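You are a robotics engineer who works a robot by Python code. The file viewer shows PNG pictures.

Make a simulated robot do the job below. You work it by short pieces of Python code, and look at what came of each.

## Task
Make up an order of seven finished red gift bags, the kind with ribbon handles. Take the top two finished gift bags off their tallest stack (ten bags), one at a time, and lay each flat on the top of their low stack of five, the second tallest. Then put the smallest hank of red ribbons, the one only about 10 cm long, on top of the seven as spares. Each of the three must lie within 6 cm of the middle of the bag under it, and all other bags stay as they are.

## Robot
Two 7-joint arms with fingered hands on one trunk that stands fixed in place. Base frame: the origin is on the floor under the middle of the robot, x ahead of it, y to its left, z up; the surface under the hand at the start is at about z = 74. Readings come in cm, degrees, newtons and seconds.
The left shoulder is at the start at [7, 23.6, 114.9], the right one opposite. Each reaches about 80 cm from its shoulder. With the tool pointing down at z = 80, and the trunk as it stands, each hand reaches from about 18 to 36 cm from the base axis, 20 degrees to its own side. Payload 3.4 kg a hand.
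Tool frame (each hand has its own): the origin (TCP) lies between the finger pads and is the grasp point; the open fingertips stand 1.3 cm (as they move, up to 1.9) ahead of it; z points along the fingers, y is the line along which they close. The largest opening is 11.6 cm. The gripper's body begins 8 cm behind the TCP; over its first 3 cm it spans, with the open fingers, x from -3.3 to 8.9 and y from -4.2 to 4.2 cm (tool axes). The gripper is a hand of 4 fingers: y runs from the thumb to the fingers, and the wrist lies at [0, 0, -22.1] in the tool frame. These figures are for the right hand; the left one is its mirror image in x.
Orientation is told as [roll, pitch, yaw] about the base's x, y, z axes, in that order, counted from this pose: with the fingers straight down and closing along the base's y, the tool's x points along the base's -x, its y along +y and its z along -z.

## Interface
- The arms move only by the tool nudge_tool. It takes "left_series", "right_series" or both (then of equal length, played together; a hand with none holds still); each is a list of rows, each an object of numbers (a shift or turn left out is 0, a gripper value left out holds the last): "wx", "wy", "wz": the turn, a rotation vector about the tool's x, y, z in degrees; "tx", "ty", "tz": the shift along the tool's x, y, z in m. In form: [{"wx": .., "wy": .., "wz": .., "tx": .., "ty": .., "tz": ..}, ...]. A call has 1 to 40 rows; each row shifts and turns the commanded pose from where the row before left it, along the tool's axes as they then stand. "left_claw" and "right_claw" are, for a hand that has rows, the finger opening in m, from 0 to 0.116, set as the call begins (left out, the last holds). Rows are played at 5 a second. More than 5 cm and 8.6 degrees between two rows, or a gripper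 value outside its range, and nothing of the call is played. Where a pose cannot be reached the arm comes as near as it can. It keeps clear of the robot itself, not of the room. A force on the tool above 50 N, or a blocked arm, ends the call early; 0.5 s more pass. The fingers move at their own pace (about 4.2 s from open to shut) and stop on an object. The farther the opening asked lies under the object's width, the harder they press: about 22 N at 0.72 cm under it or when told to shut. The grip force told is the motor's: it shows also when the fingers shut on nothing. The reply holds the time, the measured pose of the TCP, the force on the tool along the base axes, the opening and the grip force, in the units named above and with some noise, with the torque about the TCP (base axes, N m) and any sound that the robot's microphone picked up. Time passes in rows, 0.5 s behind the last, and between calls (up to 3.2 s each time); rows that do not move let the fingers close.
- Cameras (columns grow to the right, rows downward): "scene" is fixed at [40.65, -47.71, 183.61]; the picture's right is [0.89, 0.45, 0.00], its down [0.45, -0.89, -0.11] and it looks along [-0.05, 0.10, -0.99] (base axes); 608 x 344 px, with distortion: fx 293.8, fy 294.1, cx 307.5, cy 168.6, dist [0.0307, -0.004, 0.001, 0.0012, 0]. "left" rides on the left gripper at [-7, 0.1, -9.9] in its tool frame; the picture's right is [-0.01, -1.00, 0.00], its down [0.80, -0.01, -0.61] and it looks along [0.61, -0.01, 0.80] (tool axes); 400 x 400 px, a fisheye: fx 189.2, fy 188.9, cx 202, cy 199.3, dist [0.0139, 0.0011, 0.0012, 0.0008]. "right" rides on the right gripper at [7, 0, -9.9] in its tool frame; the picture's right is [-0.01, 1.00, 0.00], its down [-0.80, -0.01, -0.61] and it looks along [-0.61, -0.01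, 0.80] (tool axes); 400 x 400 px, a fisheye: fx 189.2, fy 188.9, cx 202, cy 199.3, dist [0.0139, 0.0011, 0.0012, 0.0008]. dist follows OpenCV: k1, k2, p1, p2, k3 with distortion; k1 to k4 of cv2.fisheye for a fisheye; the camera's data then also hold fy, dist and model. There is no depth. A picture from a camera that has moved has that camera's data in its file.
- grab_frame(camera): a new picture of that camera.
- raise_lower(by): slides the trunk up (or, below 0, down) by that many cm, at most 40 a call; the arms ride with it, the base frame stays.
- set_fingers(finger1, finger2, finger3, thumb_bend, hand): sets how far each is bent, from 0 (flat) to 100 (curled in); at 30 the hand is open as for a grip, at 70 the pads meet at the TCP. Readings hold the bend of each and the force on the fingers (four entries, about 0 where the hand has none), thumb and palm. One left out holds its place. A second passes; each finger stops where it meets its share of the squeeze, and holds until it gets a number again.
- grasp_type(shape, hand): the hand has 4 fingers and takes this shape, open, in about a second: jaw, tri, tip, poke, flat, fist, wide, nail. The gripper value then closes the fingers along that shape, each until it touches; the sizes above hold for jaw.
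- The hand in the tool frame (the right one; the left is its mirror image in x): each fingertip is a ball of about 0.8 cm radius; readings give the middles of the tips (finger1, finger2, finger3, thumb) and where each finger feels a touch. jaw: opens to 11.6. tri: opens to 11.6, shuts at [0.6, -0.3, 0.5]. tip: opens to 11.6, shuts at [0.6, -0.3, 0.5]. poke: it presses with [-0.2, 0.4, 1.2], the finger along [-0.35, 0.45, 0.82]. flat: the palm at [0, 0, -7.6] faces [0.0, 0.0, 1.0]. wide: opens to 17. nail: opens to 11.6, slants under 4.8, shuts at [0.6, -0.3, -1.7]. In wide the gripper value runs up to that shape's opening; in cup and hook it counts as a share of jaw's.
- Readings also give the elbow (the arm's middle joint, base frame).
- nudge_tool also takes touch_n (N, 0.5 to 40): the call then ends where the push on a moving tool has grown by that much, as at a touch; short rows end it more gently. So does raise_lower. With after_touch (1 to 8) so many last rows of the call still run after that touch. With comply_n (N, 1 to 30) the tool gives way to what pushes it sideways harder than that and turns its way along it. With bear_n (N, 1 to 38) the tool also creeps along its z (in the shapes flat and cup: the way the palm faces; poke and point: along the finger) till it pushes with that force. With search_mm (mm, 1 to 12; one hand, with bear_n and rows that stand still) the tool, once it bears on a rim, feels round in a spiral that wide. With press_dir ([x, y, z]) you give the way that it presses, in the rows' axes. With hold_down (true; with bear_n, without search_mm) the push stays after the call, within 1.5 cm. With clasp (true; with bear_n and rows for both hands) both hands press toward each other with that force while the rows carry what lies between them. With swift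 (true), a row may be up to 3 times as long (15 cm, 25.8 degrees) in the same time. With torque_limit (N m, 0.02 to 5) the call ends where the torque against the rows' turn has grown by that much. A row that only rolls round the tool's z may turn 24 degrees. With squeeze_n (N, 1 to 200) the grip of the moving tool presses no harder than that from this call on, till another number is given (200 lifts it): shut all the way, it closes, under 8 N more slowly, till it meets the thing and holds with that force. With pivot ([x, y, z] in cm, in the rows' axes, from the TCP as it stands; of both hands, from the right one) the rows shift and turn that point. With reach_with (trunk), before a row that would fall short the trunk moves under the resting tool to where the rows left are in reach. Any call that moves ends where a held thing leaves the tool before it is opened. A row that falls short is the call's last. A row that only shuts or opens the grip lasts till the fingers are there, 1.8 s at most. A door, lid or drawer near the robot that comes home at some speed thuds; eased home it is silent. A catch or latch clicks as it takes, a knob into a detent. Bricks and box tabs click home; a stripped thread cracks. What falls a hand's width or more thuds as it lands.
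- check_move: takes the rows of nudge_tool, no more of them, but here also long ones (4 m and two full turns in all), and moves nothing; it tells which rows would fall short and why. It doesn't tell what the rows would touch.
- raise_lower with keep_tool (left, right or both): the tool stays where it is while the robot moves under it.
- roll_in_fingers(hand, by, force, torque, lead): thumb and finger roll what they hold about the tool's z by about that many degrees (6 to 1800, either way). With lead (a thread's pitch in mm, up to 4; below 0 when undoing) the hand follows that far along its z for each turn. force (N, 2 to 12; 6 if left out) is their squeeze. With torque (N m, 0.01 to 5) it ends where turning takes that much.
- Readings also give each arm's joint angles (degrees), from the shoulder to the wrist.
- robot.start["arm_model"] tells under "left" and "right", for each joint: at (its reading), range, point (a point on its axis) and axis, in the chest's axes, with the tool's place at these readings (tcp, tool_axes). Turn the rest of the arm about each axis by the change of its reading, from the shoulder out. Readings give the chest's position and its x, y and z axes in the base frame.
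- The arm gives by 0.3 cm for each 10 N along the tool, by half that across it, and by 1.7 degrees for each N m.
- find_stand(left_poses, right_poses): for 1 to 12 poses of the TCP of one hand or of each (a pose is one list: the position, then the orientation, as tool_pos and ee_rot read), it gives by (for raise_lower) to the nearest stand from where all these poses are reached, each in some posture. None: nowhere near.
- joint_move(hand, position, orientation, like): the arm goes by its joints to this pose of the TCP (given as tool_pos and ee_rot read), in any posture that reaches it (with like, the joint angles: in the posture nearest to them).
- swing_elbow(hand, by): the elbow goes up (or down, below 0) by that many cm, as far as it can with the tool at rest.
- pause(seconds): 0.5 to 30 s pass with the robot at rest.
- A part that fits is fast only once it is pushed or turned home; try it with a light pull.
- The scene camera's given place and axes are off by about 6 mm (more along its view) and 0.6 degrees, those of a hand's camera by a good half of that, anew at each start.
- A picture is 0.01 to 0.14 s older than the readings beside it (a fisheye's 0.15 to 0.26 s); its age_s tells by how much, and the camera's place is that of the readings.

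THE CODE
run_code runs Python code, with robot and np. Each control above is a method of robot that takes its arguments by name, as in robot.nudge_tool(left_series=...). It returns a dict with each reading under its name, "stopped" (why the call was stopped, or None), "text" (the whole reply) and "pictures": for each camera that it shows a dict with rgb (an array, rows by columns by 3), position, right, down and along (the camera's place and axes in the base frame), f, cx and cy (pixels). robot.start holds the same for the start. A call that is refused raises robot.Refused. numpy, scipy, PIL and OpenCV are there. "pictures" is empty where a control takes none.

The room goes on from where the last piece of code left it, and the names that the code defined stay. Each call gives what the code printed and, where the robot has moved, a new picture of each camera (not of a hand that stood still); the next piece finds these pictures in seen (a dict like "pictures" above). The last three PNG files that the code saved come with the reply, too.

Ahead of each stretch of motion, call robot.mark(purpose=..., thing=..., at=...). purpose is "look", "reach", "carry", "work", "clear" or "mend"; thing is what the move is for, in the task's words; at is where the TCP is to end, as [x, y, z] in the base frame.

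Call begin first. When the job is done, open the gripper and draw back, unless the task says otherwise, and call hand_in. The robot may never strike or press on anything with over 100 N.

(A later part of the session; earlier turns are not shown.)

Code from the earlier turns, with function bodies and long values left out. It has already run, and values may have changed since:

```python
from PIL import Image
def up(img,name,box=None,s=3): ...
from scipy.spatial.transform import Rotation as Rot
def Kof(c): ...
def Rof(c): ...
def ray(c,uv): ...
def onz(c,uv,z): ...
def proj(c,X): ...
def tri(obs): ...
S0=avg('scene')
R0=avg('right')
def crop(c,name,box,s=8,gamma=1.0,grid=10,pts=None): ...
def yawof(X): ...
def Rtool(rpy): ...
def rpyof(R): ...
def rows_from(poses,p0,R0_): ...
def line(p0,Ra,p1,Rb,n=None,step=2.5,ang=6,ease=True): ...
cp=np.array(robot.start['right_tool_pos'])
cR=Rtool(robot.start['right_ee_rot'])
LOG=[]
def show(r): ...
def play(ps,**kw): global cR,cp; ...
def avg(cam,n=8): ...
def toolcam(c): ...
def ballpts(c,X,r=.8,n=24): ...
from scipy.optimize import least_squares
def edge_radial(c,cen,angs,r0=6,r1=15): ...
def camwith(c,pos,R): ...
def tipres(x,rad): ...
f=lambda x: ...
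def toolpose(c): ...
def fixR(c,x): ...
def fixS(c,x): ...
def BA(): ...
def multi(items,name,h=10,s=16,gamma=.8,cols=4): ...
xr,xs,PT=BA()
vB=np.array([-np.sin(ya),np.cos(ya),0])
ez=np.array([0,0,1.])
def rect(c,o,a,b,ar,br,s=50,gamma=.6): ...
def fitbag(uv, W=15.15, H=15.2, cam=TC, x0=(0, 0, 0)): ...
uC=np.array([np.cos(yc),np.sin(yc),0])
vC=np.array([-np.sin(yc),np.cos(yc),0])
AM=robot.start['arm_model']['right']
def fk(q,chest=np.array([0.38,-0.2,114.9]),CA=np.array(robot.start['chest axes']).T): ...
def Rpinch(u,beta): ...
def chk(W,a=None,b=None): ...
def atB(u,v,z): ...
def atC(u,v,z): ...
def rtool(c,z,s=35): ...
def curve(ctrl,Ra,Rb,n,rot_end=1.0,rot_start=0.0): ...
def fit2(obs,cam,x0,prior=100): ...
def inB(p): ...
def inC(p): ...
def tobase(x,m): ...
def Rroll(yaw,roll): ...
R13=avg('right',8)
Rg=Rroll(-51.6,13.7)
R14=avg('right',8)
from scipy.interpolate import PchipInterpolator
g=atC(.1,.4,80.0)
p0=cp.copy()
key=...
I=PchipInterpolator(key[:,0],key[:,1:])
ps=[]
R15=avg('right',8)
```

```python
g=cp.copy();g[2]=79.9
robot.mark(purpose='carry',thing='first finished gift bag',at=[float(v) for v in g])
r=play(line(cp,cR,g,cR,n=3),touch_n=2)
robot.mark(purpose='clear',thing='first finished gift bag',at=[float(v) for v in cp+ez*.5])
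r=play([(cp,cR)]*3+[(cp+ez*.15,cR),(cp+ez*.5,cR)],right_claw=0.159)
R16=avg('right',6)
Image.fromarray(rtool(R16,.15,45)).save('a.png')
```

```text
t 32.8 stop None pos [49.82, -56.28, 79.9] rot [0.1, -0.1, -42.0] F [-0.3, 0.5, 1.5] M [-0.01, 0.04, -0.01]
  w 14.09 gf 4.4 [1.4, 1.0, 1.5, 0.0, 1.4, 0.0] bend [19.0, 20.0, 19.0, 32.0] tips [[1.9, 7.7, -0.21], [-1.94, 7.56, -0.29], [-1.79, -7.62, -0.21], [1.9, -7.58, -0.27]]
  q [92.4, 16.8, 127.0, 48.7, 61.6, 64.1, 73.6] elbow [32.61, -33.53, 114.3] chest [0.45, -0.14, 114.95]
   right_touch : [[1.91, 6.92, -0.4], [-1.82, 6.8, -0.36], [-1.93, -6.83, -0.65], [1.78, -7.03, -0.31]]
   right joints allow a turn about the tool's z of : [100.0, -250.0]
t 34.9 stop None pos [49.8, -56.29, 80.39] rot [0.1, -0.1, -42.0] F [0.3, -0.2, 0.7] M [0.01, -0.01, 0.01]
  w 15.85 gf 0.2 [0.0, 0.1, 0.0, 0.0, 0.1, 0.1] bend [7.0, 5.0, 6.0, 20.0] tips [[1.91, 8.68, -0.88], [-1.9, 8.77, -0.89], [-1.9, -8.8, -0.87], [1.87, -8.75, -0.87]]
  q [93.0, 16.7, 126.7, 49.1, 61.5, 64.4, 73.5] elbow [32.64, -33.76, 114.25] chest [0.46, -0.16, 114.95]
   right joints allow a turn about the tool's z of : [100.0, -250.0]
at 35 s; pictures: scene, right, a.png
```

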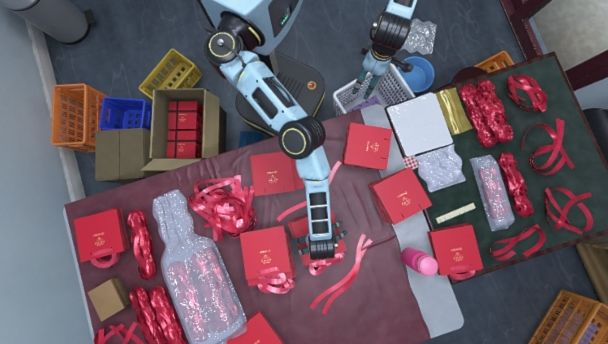

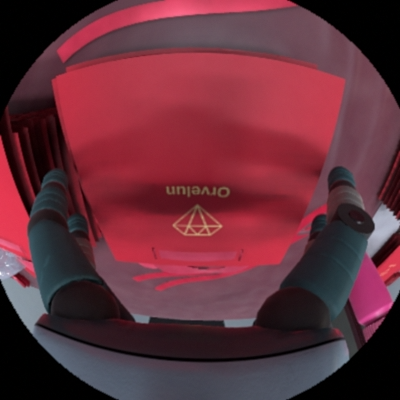

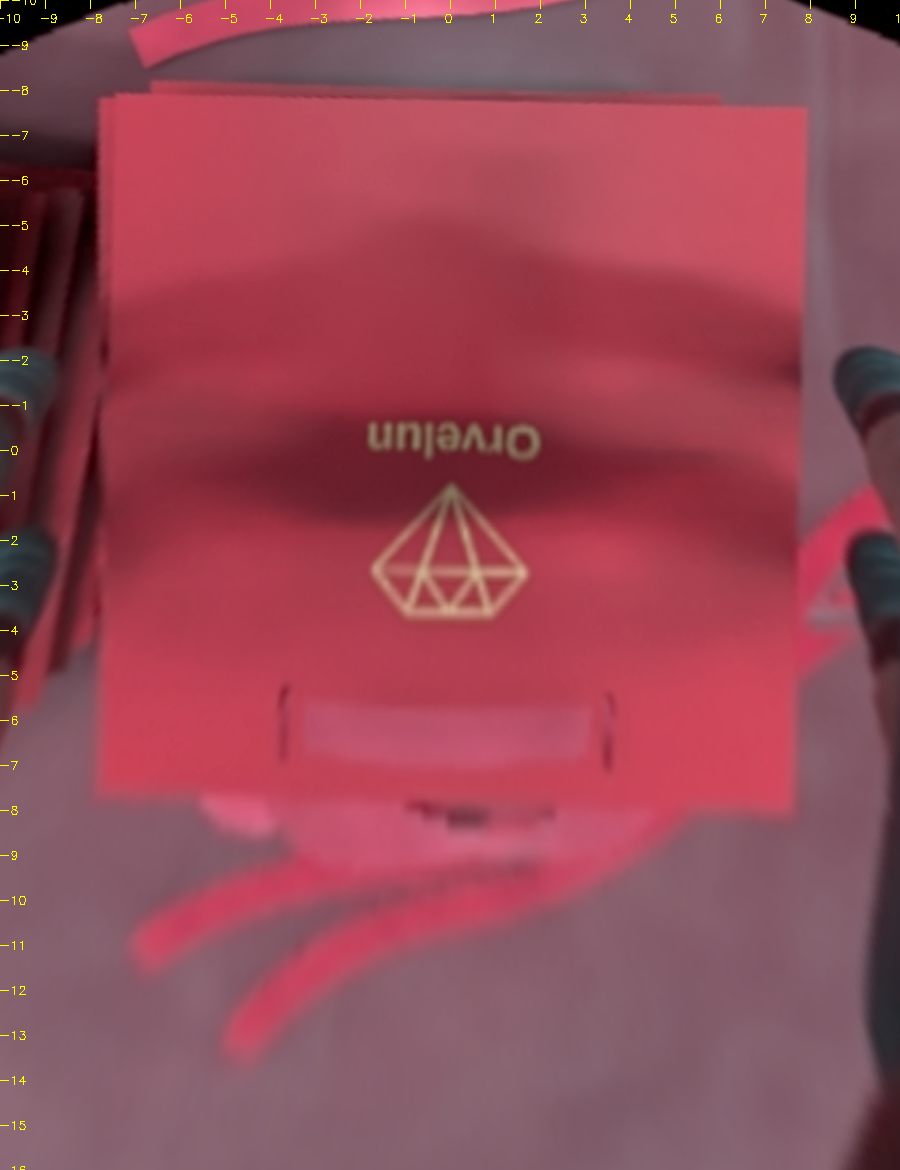

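```python
RB2=Rtool([0,0,-53.8]);g=atB(-2.3,.65,84.0)
robot.mark(purpose='reach',thing='second finished gift bag of the tallest stack',at=[float(v) for v in atB(-2.3,.65,82.3)])
a=cp.copy();a[2]=83;b=cp.copy();b[2]=86.3
ps=curve([cp,a,b,atB(-2.3,.65,86.3),g],cR,RB2,13,rot_start=.2,rot_end=.9)
for p,R in ps: print(inB(p+R@[1.9,-8.75,-.88]))
r=play(ps)
R17=avg('right',10)
Image.fromarray(rtool(R17,1.05,45)).save('a.png')
```

```text
[-3.96  9.8  82.07]
[-3.96  9.8  83.33]
[-3.96  9.8  85.01]
[-3.98  8.72 86.47]
[-4.06  6.46 86.93]
[-4.13  4.01 87.12]
[-4.21  1.5  87.18]
[-4.29 -0.95 87.15]
[-4.35 -3.21 87.02]
[-4.41 -5.19 86.75]
[-4.43 -6.77 86.29]
[-4.34 -7.8  85.6 ]
[-4.32 -8.07 84.88]
t 37.9 stop None pos [36.38, -68.52, 84.12] rot [0.1, 0.0, -53.7] F [0.2, 0.5, -0.2] M [0.0, 0.0, 0.02]
  w 15.85 gf 0.0 [0.1, 0.1, 0.0, 0.1, 0.1, 0.1] bend [7.0, 5.0, 6.0, 20.0] tips [[1.91, 8.68, -0.88], [-1.9, 8.77, -0.89], [-1.9, -8.8, -0.87], [1.87, -8.75, -0.87]]
  q [100.5, 33.6, 121.3, 54.9, 59.5, 66.2, 64.2] elbow [28.2, -40.85, 117.5] chest [0.37, -0.21, 114.89]
   right joints allow a turn about the tool's z of : [110.0, -250.0]
at 38 s; pictures: scene, right, a.png
```

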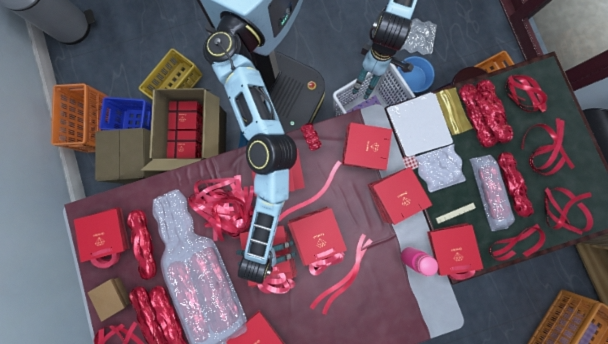

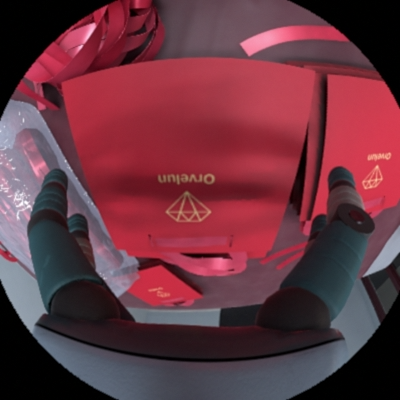

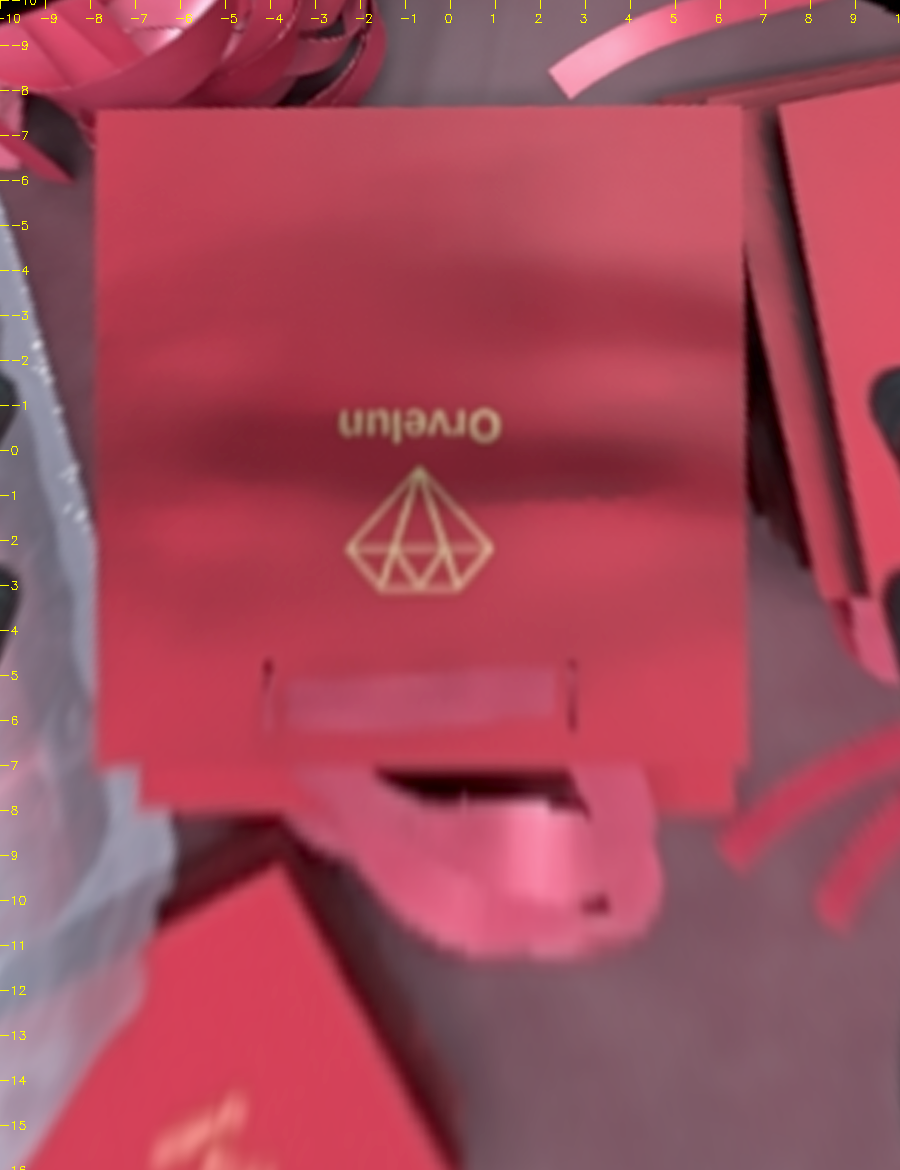

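```python
g=cp+cR@np.array([-.05,-.48,2.0])
robot.mark(purpose='reach',thing='second finished gift bag of the tallest stack',at=[float(v) for v in g])
r=play(curve([cp,cp+cR@np.array([-.05,-.48,.8]),g],cR,cR,4),touch_n=4)
R18=avg('right',6)
Image.fromarray(rtool(R18,-.55,45)).save('a.png')
```

```text
t 39.4 stop None pos [35.85, -68.68, 82.07] rot [0.1, 0.0, -53.7] F [0.0, -1.0, -0.3] M [-0.01, -0.01, 0.01]
  w 15.85 gf 0.1 [0.0, 0.0, 0.0, 0.1, 0.0, 0.1] bend [7.0, 5.0, 6.0, 20.0] tips [[1.91, 8.68, -0.88], [-1.9, 8.77, -0.89], [-1.9, -8.8, -0.87], [1.87, -8.75, -0.87]]
  q [97.5, 35.0, 123.6, 53.4, 60.5, 64.6, 63.9] elbow [27.77, -41.36, 116.01] chest [0.37, -0.2, 114.89]
   right joints allow a turn about the tool's z of : [110.0, -250.0]
at 39 s; pictures: scene, right, a.png
```

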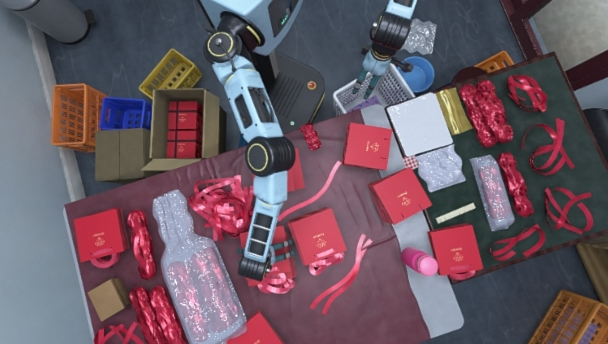

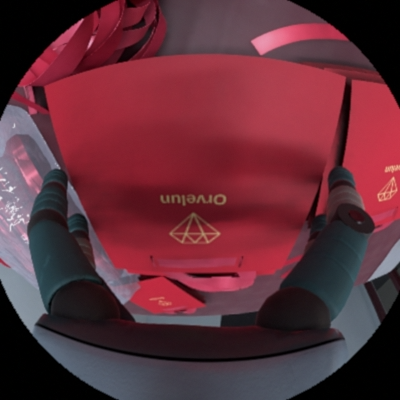

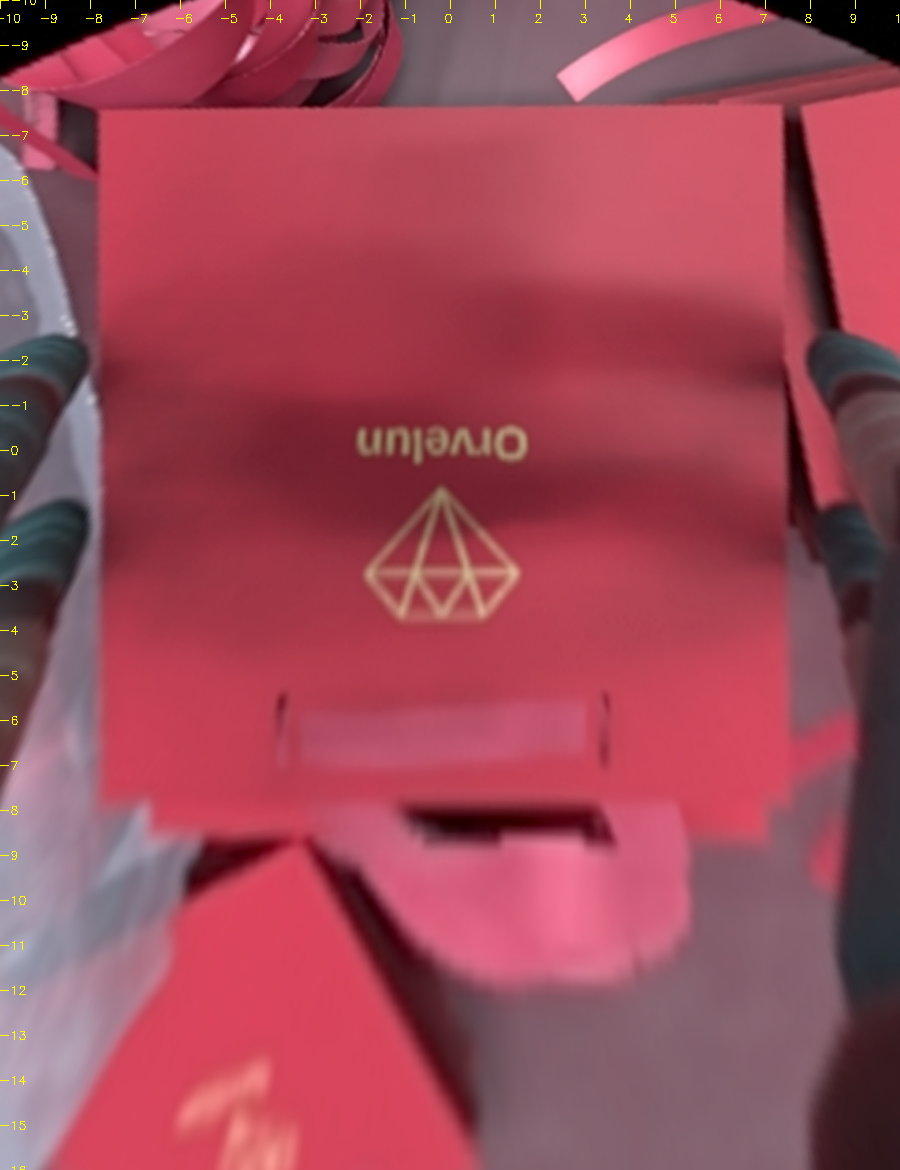

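```python
robot.mark(purpose='reach',thing='second finished gift bag of the tallest stack',at=[float(v) for v in cp])
r=play([(cp,cR)]*5,right_claw=0.09,squeeze_n=4)
robot.mark(purpose='carry',thing='second finished gift bag',at=[float(v) for v in atC(0,.5,80.8)])
r=play([(cp+ez*d,cR) for d in (.06,.13,.2,.28,.36,.45,.55,.7,.9,1.15,1.4)])
R19=avg('right',6)
Image.fromarray(rtool(R19,-.55,45)).save('a.png')
```

```text
t 41.0 stop None pos [35.84, -68.68, 82.1] rot [0.1, -0.1, -53.7] F [0.7, 0.0, 0.8] M [0.02, 0.03, 0.0]
  w 14.91 gf 3.8 [1.1, 0.9, 1.1, 0.0, 0.7, 0.0] bend [14.0, 13.0, 13.0, 31.0] tips [[1.9, 8.13, -0.52], [-1.92, 8.18, -0.52], [-1.95, -8.2, -0.52], [1.85, -8.2, -0.52]]
  q [97.5, 35.0, 123.5, 53.4, 60.5, 64.7, 63.9] elbow [27.77, -41.36, 116.01] chest [0.36, -0.17, 114.89]
   left_mean force : [-0.16, -0.06, 0.01]
   right_mean force : [0.04, 0.03, 0.95]
   right_touch : [[1.85, 7.33, -0.75], [-1.84, 7.25, -0.72], [-1.94, -7.27, -0.9], [1.92, -7.24, -0.91]]
   right joints allow a turn about the tool's z of : [110.0, -250.0]
t 43.8 stop None pos [35.92, -68.77, 83.33] rot [0.1, 0.0, -53.7] F [-0.4, 0.1, 0.0] M [0.02, 0.0, 0.03]
  w 14.52 gf 4.4 [1.7, 0.5, 1.0, 0.0, 1.1, 0.0] bend [17.0, 17.0, 17.0, 32.0] tips [[1.92, 7.84, -0.32], [-1.89, 7.81, -0.44], [-1.91, -7.85, -0.3], [1.89, -7.85, -0.36]]
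  q [99.3, 34.6, 121.9, 54.1, 60.1, 65.8, 63.7] elbow [28.35, -41.32, 116.71] chest [0.37, -0.2, 114.89]
   right_touch : [[1.84, 6.94, -0.82], [-1.95, 6.92, -0.65], [-1.77, -6.9, -0.8], [1.94, -6.98, -0.87]]
   right joints allow a turn about the tool's z of : [110.0, -250.0]
at 44 s; pictures: scene, right, a.png
```

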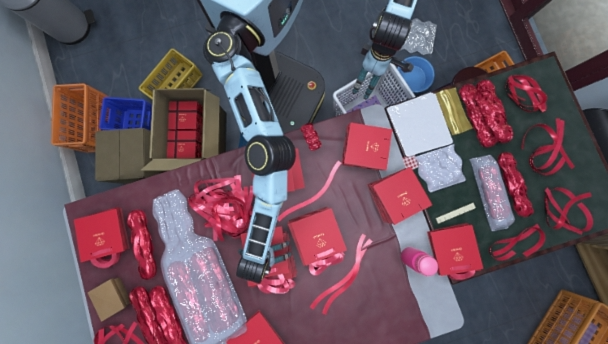

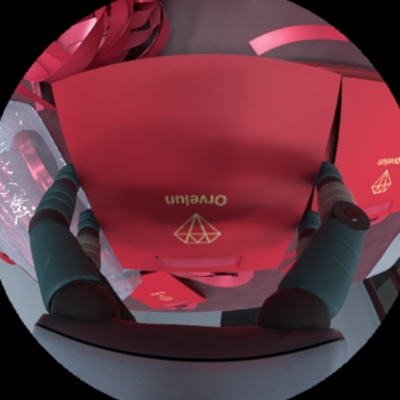

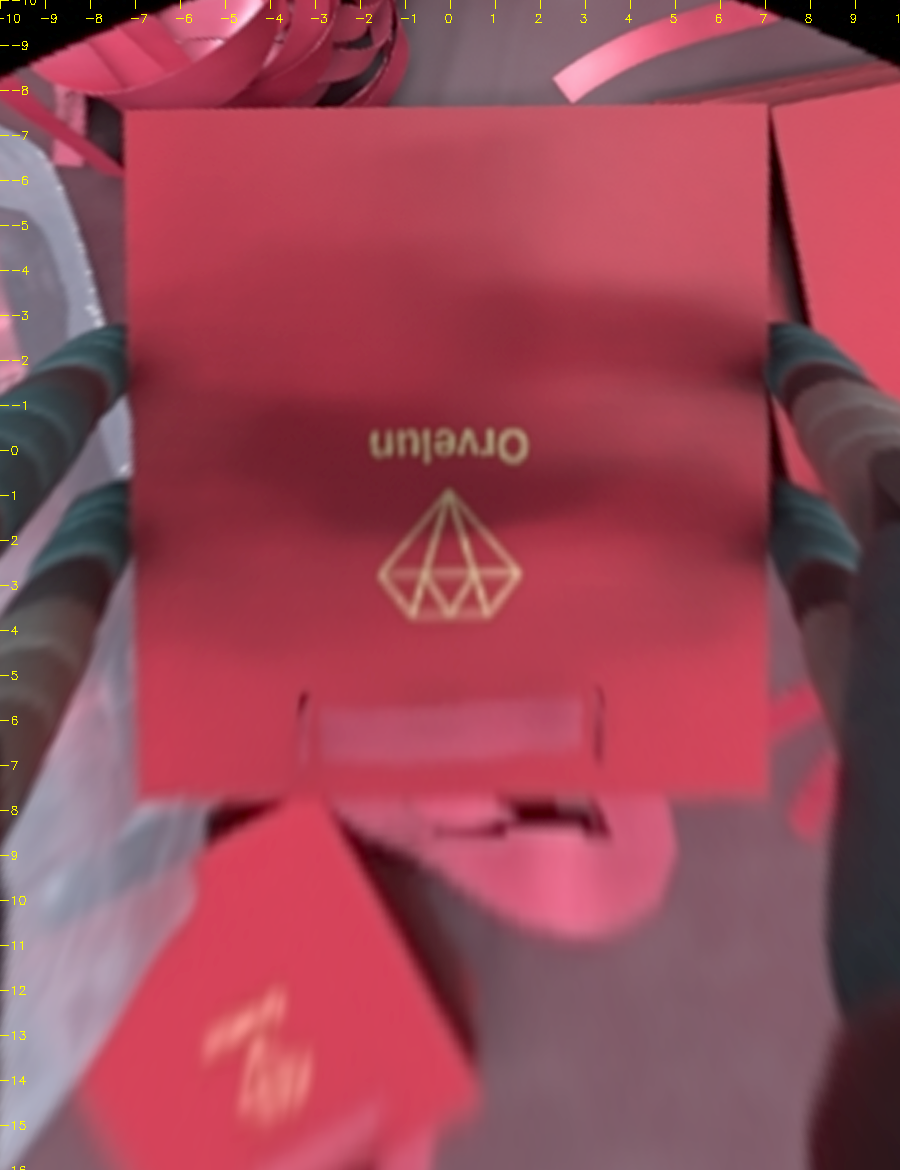

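```python
RC2=Rtool([0,0,-43.0]);g=atC(.1,.45,80.8)
robot.mark(purpose='carry',thing='second finished gift bag',at=[float(v) for v in g])
a=cp+.15*(g-cp);a[2]=84.2
ps=curve([cp,a,atC(.1,-2.5,84.0),atC(.1,.45,83.6),atC(.1,.45,81.7)],cR,RC2,20,rot_end=.85)
r=play(ps)
if r['stopped'] is None:
    r=play(line(cp,cR,g,RC2,n=4),touch_n=2)
R20=avg('right',6)
Image.fromarray(rtool(R20,-.55,45)).save('a.png')
```

```text
t 48.4 stop None pos [49.88, -56.16, 81.71] rot [0.2, 0.0, -43.1] F [-0.2, -0.4, 0.3] M [0.0, 0.01, 0.01]
  w 13.98 gf 4.2 [2.0, 0.4, 0.6, 0.0, 1.8, 0.0] bend [19.0, 19.0, 19.0, 31.0] tips [[1.95, 7.63, -0.18], [-1.95, 7.76, -0.2], [-1.86, -7.56, -0.14], [1.92, -7.78, -0.15]]
  q [94.9, 15.8, 125.6, 50.9, 61.3, 65.6, 74.3] elbow [32.82, -33.0, 115.56] chest [0.41, -0.16, 114.89]
   right_touch : [[1.92, 6.69, -0.73], [-1.9, 6.64, -0.59], [-1.76, -6.63, -0.62], [1.92, -6.76, -0.69]]
   right joints allow a turn about the tool's z of : [100.0, -250.0]
t 50.3 stop stopped in row 4 (right hand): the force on the tool changed by as much as was asked; the commanded pose now lies on the row's line, as far along as the tool got pos [49.73, -56.29, 80.76] rot [0.2, 0.0, -43.1] F [-0.1, 0.7, 0.8] M [0.0, 0.0, -0.04]
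  w 14.31 gf 4.6 [2.2, 0.5, 1.0, 0.0, 1.8, 0.0] bend [19.0, 19.0, 19.0, 33.0] tips [[1.95, 7.63, -0.18], [-1.95, 7.76, -0.2], [-1.86, -7.56, -0.14], [1.82, -7.62, -0.27]]
  q [93.6, 16.3, 126.1, 49.9, 61.8, 64.9, 74.4] elbow [32.57, -33.87, 114.87] chest [0.43, -0.21, 114.88]
   right_touch : [[1.9, 6.92, -0.51], [-1.87, 6.89, -0.51], [-1.78, -6.91, -0.46], [1.9, -6.85, -0.73]]
   right joints allow a turn about the tool's z of : [100.0, -250.0]
   stopped in row 4 (right hand) : the force on the tool changed by as much as was asked; the commanded pose now lies on the row's line, as far along as the tool got
at 50 s; pictures: scene, right, a.png
```

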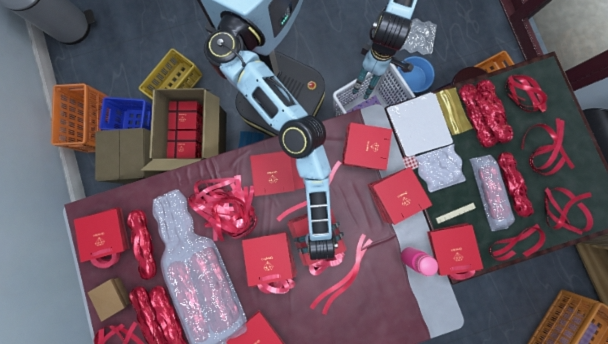

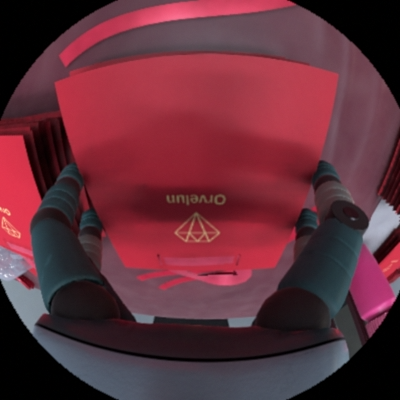

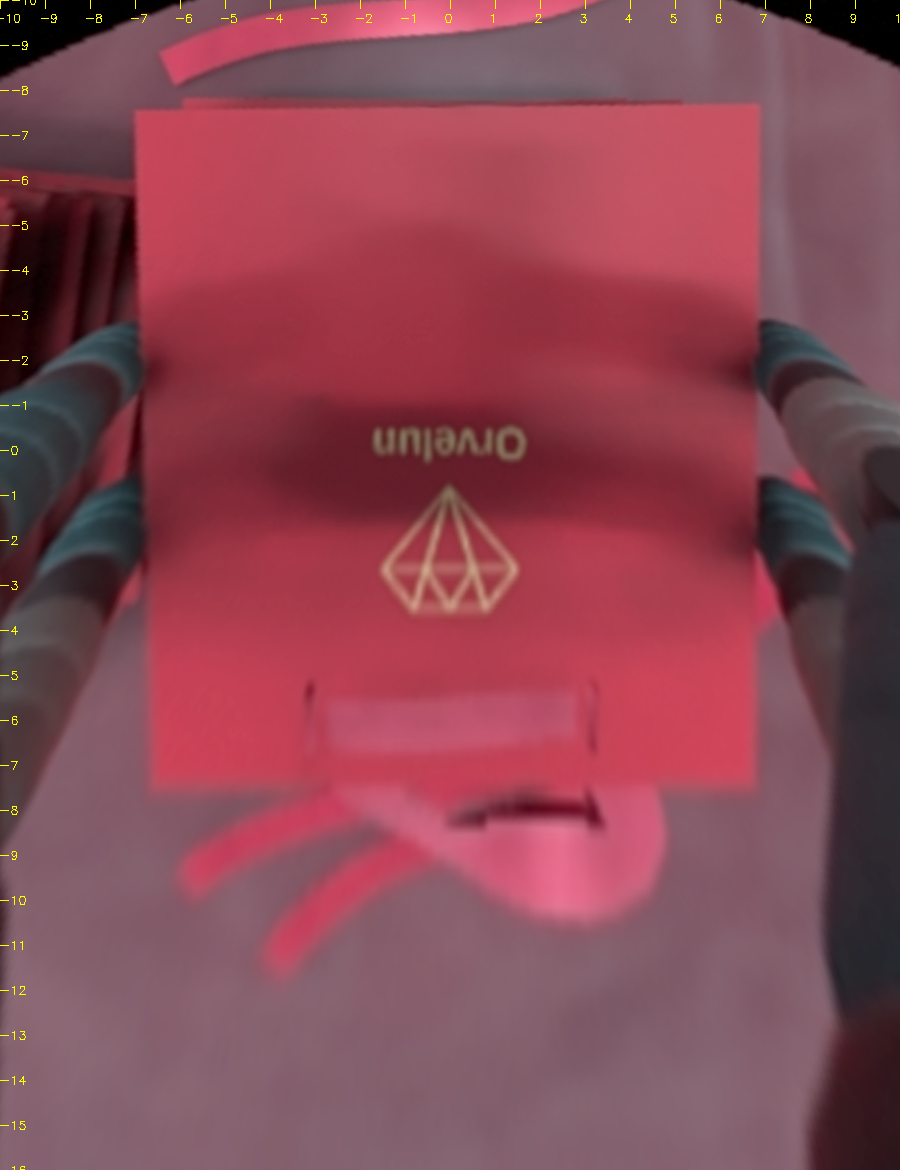

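```python
robot.mark(purpose='clear',thing='second finished gift bag',at=[float(v) for v in cp+ez*3])
r=play([(cp,cR)]*3+[(cp+ez*d,cR) for d in (.15,.6,1.4,2.3,3.0)],right_claw=0.158)
R21=avg('right',6);S21=avg('scene',16);L21=avg('left',16)
Image.fromarray(rtool(R21,2.6,35)).save('a.png')
sc=fixS(S21,xs)
E=onz(sc,[(306,125),(315.3,148.5),(303.3,138),(317.5,134.5),(310.8,136.7)],76);print(E,np.degrees(np.arctan2(*(E[1]-E[0])[[1,0]])),np.linalg.norm(E[1]-E[0]),np.linalg.norm(E[3]-E[2]))
Hm=E[4].copy()
ex=np.array([1.,0,0]);ey=np.array([0,1.,0])
ims=[]
for z in (74.5,76.5):
    o=Hm.copy();o[2]=z
    ims.append(np.hstack([rect(c,o,vC,uC,(-9,9),(-9,9),28,gamma=.8) for c in (sc,L21,fixR(R0,xr))]))
Image.fromarray(np.vstack(ims)).save('b.png')
```

```text
t 53.2 stop None pos [49.86, -56.24, 84.11] rot [0.3, 0.0, -43.1] F [-0.2, 0.0, 0.8] M [0.01, -0.01, -0.01]
  w 15.87 gf 0.1 [0.0, 0.0, 0.0, 0.0, 0.1, 0.0] bend [7.0, 7.0, 6.0, 17.0] tips [[1.93, 8.7, -0.72], [-1.97, 8.67, -0.92], [-1.9, -8.69, -0.79], [1.85, -8.84, -0.85]]
  q [97.7, 14.9, 123.9, 52.7, 60.9, 67.3, 73.8] elbow [32.61, -32.76, 117.07] chest [0.44, -0.22, 114.88]
   right joints allow a turn about the tool's z of : [100.0, -250.0]
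[[ 28.13 -21.5   76.  ]
 [ 35.3  -28.02  76.  ]
 [ 29.46 -26.45  76.  ]
 [ 33.66 -22.84  76.  ]
 [ 31.77 -24.73  76.  ]] -42.26348831387739 9.685408934806988 5.536464464065201
at 53 s; pictures: scene, right, a.png, b.png
```

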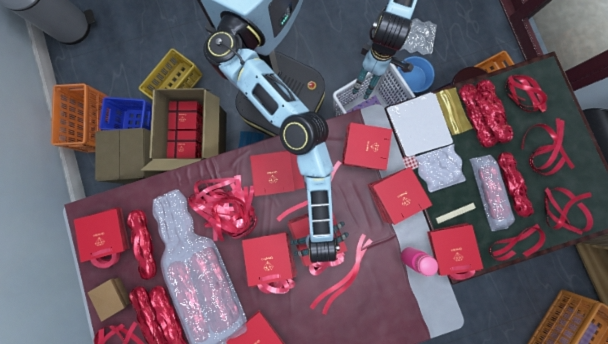

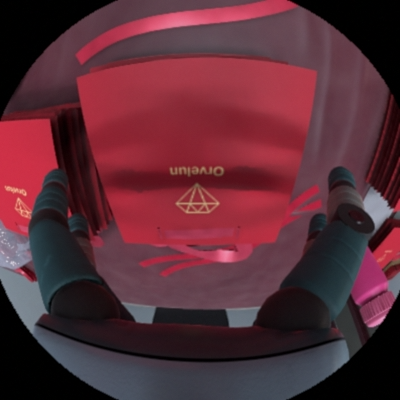

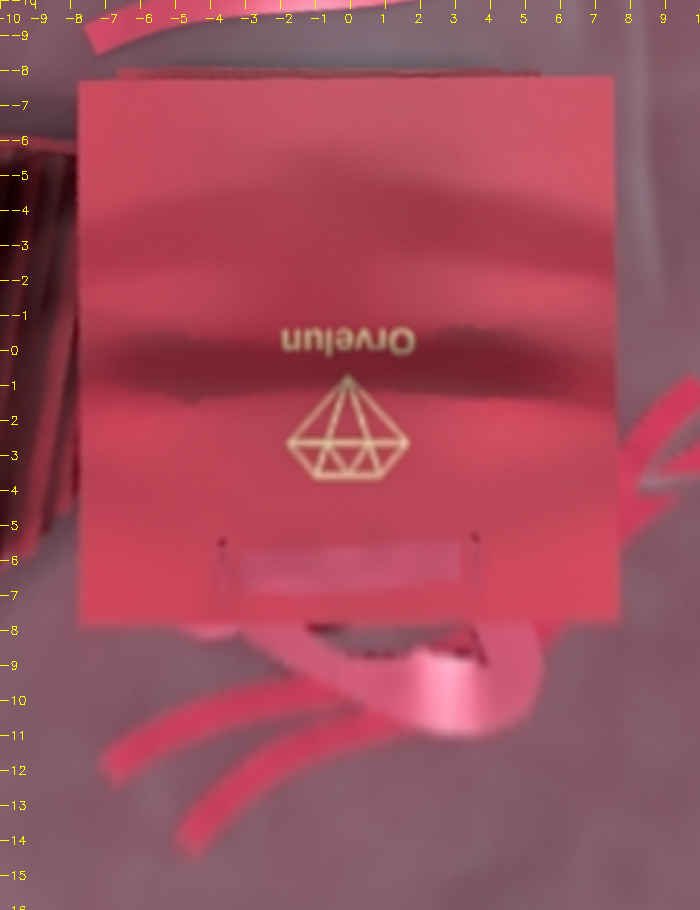

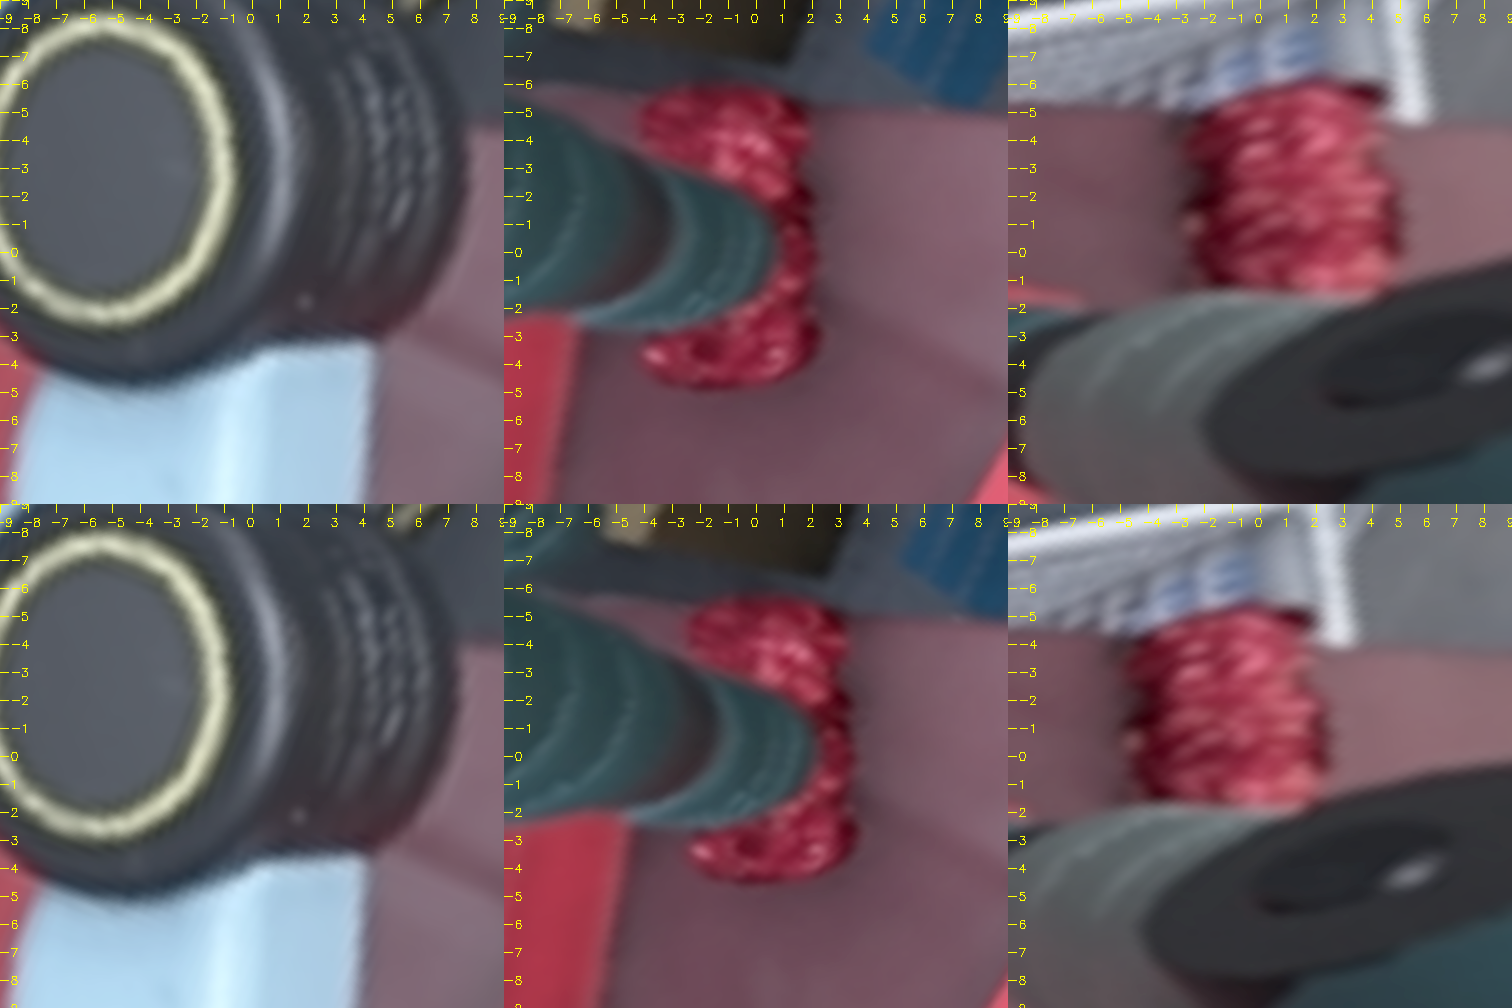

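```python
Hm=np.array([31.75,-24.7,75.6]);yh=-42.0
def Rpitch(yaw,pitch):
    # pitch>0: fingers lean forward along the yaw direction
    v=np.array([-np.sin(np.radians(yaw)),np.cos(np.radians(yaw)),0])
    return Rot.from_rotvec(-v*np.radians(pitch)).as_matrix()@Rtool([0,0,yaw])
for pit in (0,-8,-15):
    RH=Rpitch(yh,pit)
    pre=Hm-RH[:,2]*5.5
    ps=curve([cp,cp+.3*(pre-cp)*[1,1,0]+ez*1,Hm-RH[:,2]*8.5,pre],cR,RH,16)+line(pre,RH,Hm,RH,n=3)
    print(pit,RH[:,2],robot.check_move(right_series=rows_from(ps,cp,cR))['text'])
```

```text
0 [ 0.  0. -1.] right hand would fall short: row 10, 11, 12, 13, 15, 16 (row 10: the arm would meet the robot's body; short by 2.0 cm and 0.0 degrees; another posture of the arm reaches the last pose; with reach_with the robot looks for a place from which the rows are in reach)
right fingertips at the last pose, as now bent (base frame): [[36.2, -16.9, 76.5], [39.0, -19.5, 76.5], [27.4, -32.4, 76.5], [24.5, -30.0, 76.6]]
-8 [-0.1   0.09 -0.99] right hand would fall short: row 11, 12, 13, 14, 15, 16 (row 11: the arm would meet the robot's body; short by 0.9 cm and 0.0 degrees; another posture of the arm reaches the last pose; with reach_with the robot looks for a place from which the rows are in reach)
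right fingertips at the last pose, as now bent (base frame): [[36.3, -17.0, 76.8], [39.1, -19.5, 76.2], [27.5, -32.5, 76.3], [24.6, -30.1, 76.9]]
-15 [-0.19  0.17 -0.97] right hand would fall short: row 12, 13, 14, 15, 16, 19 (row 12: the arm would meet the robot's body; short by 0.9 cm and 0.0 degrees; another posture of the arm reaches the last pose; with reach_with the robot looks for a place from which the rows are in reach)
right fingertips at the last pose, as now bent (base frame): [[36.4, -17.1, 77.0], [39.1, -19.6, 76.0], [27.5, -32.5, 76.0], [24.7, -30.1, 77.1]]
at 53 s; pictures: scene
```

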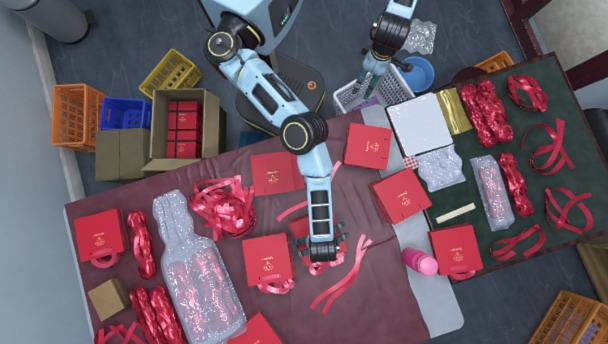

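```python
q0=np.array(LOG[-1]['right_joint angles']);rng=np.array(AM['range'])
def ik(p,R,qi,q3=None):
    def f(q):
        P_,T=fk(q);e=np.r_[P_[-1]-p,Rot.from_matrix(T.T@R).as_rotvec(degrees=True)*.5,(q-qi)*.003]
        return e if q3 is None else np.r_[e,(q[2]-q3)*.5]
    s=least_squares(f,qi,bounds=(rng[:,0],rng[:,1]));return s.x
RH=Rtool([0,0,yh]);pre=Hm+ez*6.5
for q3 in (120,105,90,75,60):
    q=ik(pre,RH,q0,q3);print(q3,q,'elbow',fk(q)[0][3])
    print('   ',[tuple(np.round(fk(q0+s*(q-q0))[0][-1],1).tolist()) for s in (.1,.2,.35,.5,.75,.9)])
for n,roll in ((26,0),(16,-10),(16,-18)):
    RH_=Rroll(yh,roll);pre_=Hm+ez*5
    a=cp+.35*(pre_-cp);a[2]=84.5;b=cp+.6*(pre_-cp);b[2]=81
    ps=curve([cp,a,b,pre_],cR,RH_,n,rot_end=.7)+line(pre_,RH_,Hm,RH_,n=3)
    print(n,roll,robot.check_move(right_series=rows_from(ps,cp,cR))['text'].split('\n')[0])
```

```text
120 [110.75 -23.   131.4  127.69  92.33  66.27  33.92] elbow [ 32.12 -14.93 122.35]
    [(48.9, -53.4, 83.4), (47.9, -50.6, 82.7), (45.8, -46.6, 81.9), (43.2, -42.9, 81.5), (37.9, -37.7, 81.4), (34.1, -35.2, 81.8)]
105 [ 92.65 -23.   114.91 120.54  97.75  85.8   33.61] elbow [ 33.34 -15.34 114.91]
    [(47.9, -53.6, 82.9), (46.0, -51.2, 81.9), (43.1, -47.7, 80.9), (40.2, -44.6, 80.5), (35.8, -40.2, 80.8), (33.3, -38.0, 81.5)]
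90 [ 64.63 -23.    90.   112.37 113.58 109.82  42.27] elbow [ 30.88 -15.59 103.64]
    [(46.6, -54.0, 82.1), (43.6, -52.0, 80.7), (39.7, -49.2, 79.4), (36.8, -46.6, 79.1), (34.0, -42.6, 79.7), (33.3, -40.1, 80.6)]
75 [ 46.28 -23.    70.93 106.69 128.48 115.    58.53] elbow [ 26.73 -15.45  97.45]
    [(46.0, -54.7, 81.7), (42.6, -53.3, 80.0), (38.8, -51.3, 78.6), (36.4, -49.3, 78.1), (35.2, -44.9, 78.3), (35.5, -41.1, 78.8)]
60 [ 16.01 -23.    47.82 118.56 158.71 115.    78.26] elbow [ 16.14 -14.91  90.44]
    [(44.2, -55.7, 80.4), (39.4, -55.4, 78.1), (34.5, -55.1, 76.7), (32.4, -54.0, 76.4), (33.3, -48.4, 76.3), (34.5, -41.5, 76.2)]
26 0 right hand would fall short: row 18, 19, 20, 21, 22, 23, 24, 25, 26 (row 18: the arm would meet the robot's body; short by 1.8 cm and 0.0 degrees; another posture of the arm reaches the last pose; with reach_with the robot looks for a place from which the rows are in reach)
16 -10 right hand would fall short: row 12, 13, 14, 15, 16 (row 12: the arm would meet the robot's body; short by 1.6 cm and 0.0 degrees; another posture of the arm reaches the last pose; with reach_with the robot looks for a place from which the rows are in reach)
16 -18 right hand would fall short: row 13, 14, 15, 16 (row 13: joint 2, 3 at its end (1 is at the shoulder); short by 1.2 cm and 0.0 degrees; another posture of the arm reaches the last pose; with reach_with the robot looks for a place from which the rows are in reach)
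at 53 s; pictures: scene
```

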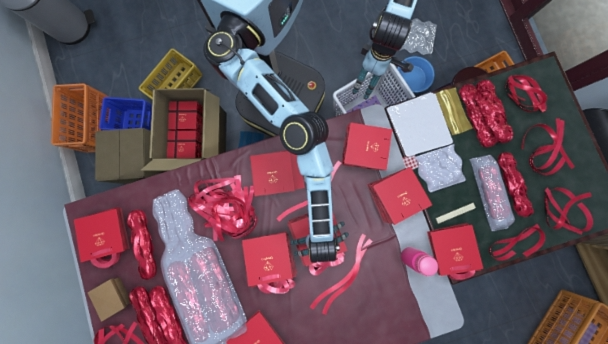

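```python
uH=np.array([np.cos(np.radians(yh)),np.sin(np.radians(yh)),0]);vH=np.cross(ez,uH)
def atH(u,v,z): p=Hm+u*uH+v*vH;p[2]=z;return p
def inH(p): d=np.array(p)-Hm;return np.array([d@uH,d@vH,p[2]])
s0=fixS(S0,xs)
print([inH(p) for p in onz(s0,[(350,122.5),(342.5,163)],78)],[inH(p) for p in onz(s0,[(297,148),(304,187)],74.5)],inH(cp))
for dz in (0,-4,-7):
  for pit in (0,-6):
    RH_=Rpitch(yh,pit)
    ps=curve([cp,atH(20,-5,84.5),atH(10,-.5,78.5+dz),atH(4,0,76.8+dz),atH(0,0,75.8+dz)],cR,RH_,20,rot_end=.7)
    ps+=[(atH(0,0,75.8+dz+k),RH_) for k in (1,2,3,4,5,6)]
    print(dz,pit,robot.check_move(right_series=rows_from(ps,cp,cR))['text'].split('\n')[0])
```

```text
[array([ 0.77, 15.38, 78.  ]), array([13.83,  7.02, 78.  ])] [array([ 1.89, -6.37, 74.5 ]), array([16.69, -9.31, 74.5 ])] [ 34.5  -11.44  83.76]
0 0 right hand would fall short: row 13, 14, 15, 16, 17, 18, 19, 20, 21, 22, 23, 24, 25, 26 (row 13: the arm would meet the robot's body; short by 1.1 cm and 0.0 degrees; another posture of the arm reaches the last pose; with reach_with the robot looks for a place from which the rows are in reach)
0 -6 right hand would fall short: row 14, 15, 16, 17, 18, 19, 20, 21, 22, 23, 24, 25, 26 (row 14: the arm would meet the robot's body; short by 1.2 cm and 0.0 degrees; another posture of the arm reaches the last pose; with reach_with the robot looks for a place from which the rows are in reach)
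-4 0 right hand would fall short: row 14, 15, 16, 17, 18, 19, 20, 21, 22, 23, 24, 25, 26 (row 14: joint 2, 3 at its end (1 is at the shoulder); short by 2.5 cm and 0.0 degrees; another posture of the arm reaches the last pose; with reach_with the robot looks for a place from which the rows are in reach)
-4 -6 right hand would fall short: row 15, 16, 17, 18, 19, 20, 21, 22, 23, 24, 25, 26 (row 15: joint 2, 3 at its end (1 is at the shoulder); short by 2.0 cm and 0.0 degrees; another posture of the arm reaches the last pose; with reach_with the robot looks for a place from which the rows are in reach)
-7 0 right hand would fall short: row 14, 15, 16, 17, 18, 19, 20, 21, 22, 23, 24, 25, 26 (row 14: the arm would meet the robot's body; short by 1.6 cm and 0.0 degrees; another posture of the arm reaches the last pose; with reach_with the robot looks for a place from which the rows are in reach)
-7 -6 right hand would fall short: row 15, 16, 17, 18, 19, 20, 21, 22, 23, 24, 25, 26 (row 15: joint 2, 3 at its end (1 is at the shoulder); short by 0.7 cm and 0.0 degrees; another posture of the arm reaches the last pose; with reach_with the robot looks for a place from which the rows are in reach)
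at 53 s; pictures: scene
```

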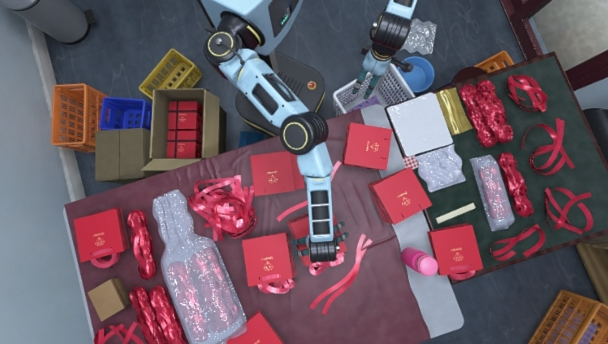

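```python
def Rlean(yaw,pitch,roll):
    u=np.array([np.cos(np.radians(yaw)),np.sin(np.radians(yaw)),0])
    return Rot.from_rotvec(-u*np.radians(roll)).as_matrix()@Rpitch(yaw,pitch)
for yw,pit,ro in ((-42,-15,0),(-42,-20,0),(-42,-25,0),(-42,-30,0),(-46,-15,-6),(-46,-20,-6),(-46,-25,-6)):
    RH_=Rlean(yw,pit,ro)
    ps=curve([cp,atH(20,-5,85),atH(8,-.5,82),atH(2.5,0,79.5),atH(.5,0,75.8)],cR,RH_,18,rot_start=.1,rot_end=.7)
    t=robot.check_move(right_series=rows_from(ps,cp,cR))['text'].split('\n')[0]
    q=ik(atH(.5,0,75.8),RH_,q0,145)
    print(yw,pit,ro,t[:150],q,np.linalg.norm(fk(q)[0][-1]-atH(.5,0,75.8)).round(1))
```

```text
-42 -15 0 right hand would fall short: row 13, 14, 15, 16, 17, 18 (row 13: the arm would meet the robot's body; short by 0.6 cm and 0.0 degrees; another posture [107.67 -23.   147.   113.82  80.97  54.08  57.22] 2.5
-42 -20 0 right hand would fall short: row 14, 15, 16, 18 (row 14: the arm would meet the robot's body; short by 1.2 cm and 0.0 degrees; another posture of the  [106.84 -23.   147.   111.17  76.81  57.11  61.65] 1.5
-42 -25 0 right hand would fall short: row 16, 17, 18 (row 16: the arm would meet the robot's body; short by 1.1 cm and 0.0 degrees; another posture of the arm  [105.12 -23.   146.06 108.16  73.84  61.35  64.92] 0.7
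-42 -30 0 every row is in reach [103.15 -22.74 145.   105.01  71.47  65.83  67.46] 0.0
-46 -15 -6 right hand would fall short: row 14, 15, 16, 17, 18 (row 14: the arm would meet the robot's body; short by 1.0 cm and 0.0 degrees; another posture of  [107.95 -23.   147.   118.43  90.9   56.29  49.84] 1.6
-46 -20 -6 right hand would fall short: row 16, 17, 18 (row 16: the arm would meet the robot's body; short by 1.5 cm and 0.0 degrees; another posture of the arm  [106.64 -23.   146.2  115.53  86.58  59.64  54.06] 0.8
-46 -25 -6 every row is in reach [104.9  -23.   145.09 112.5   83.15  63.6   57.46] 0.1
at 53 s; pictures: scene
```

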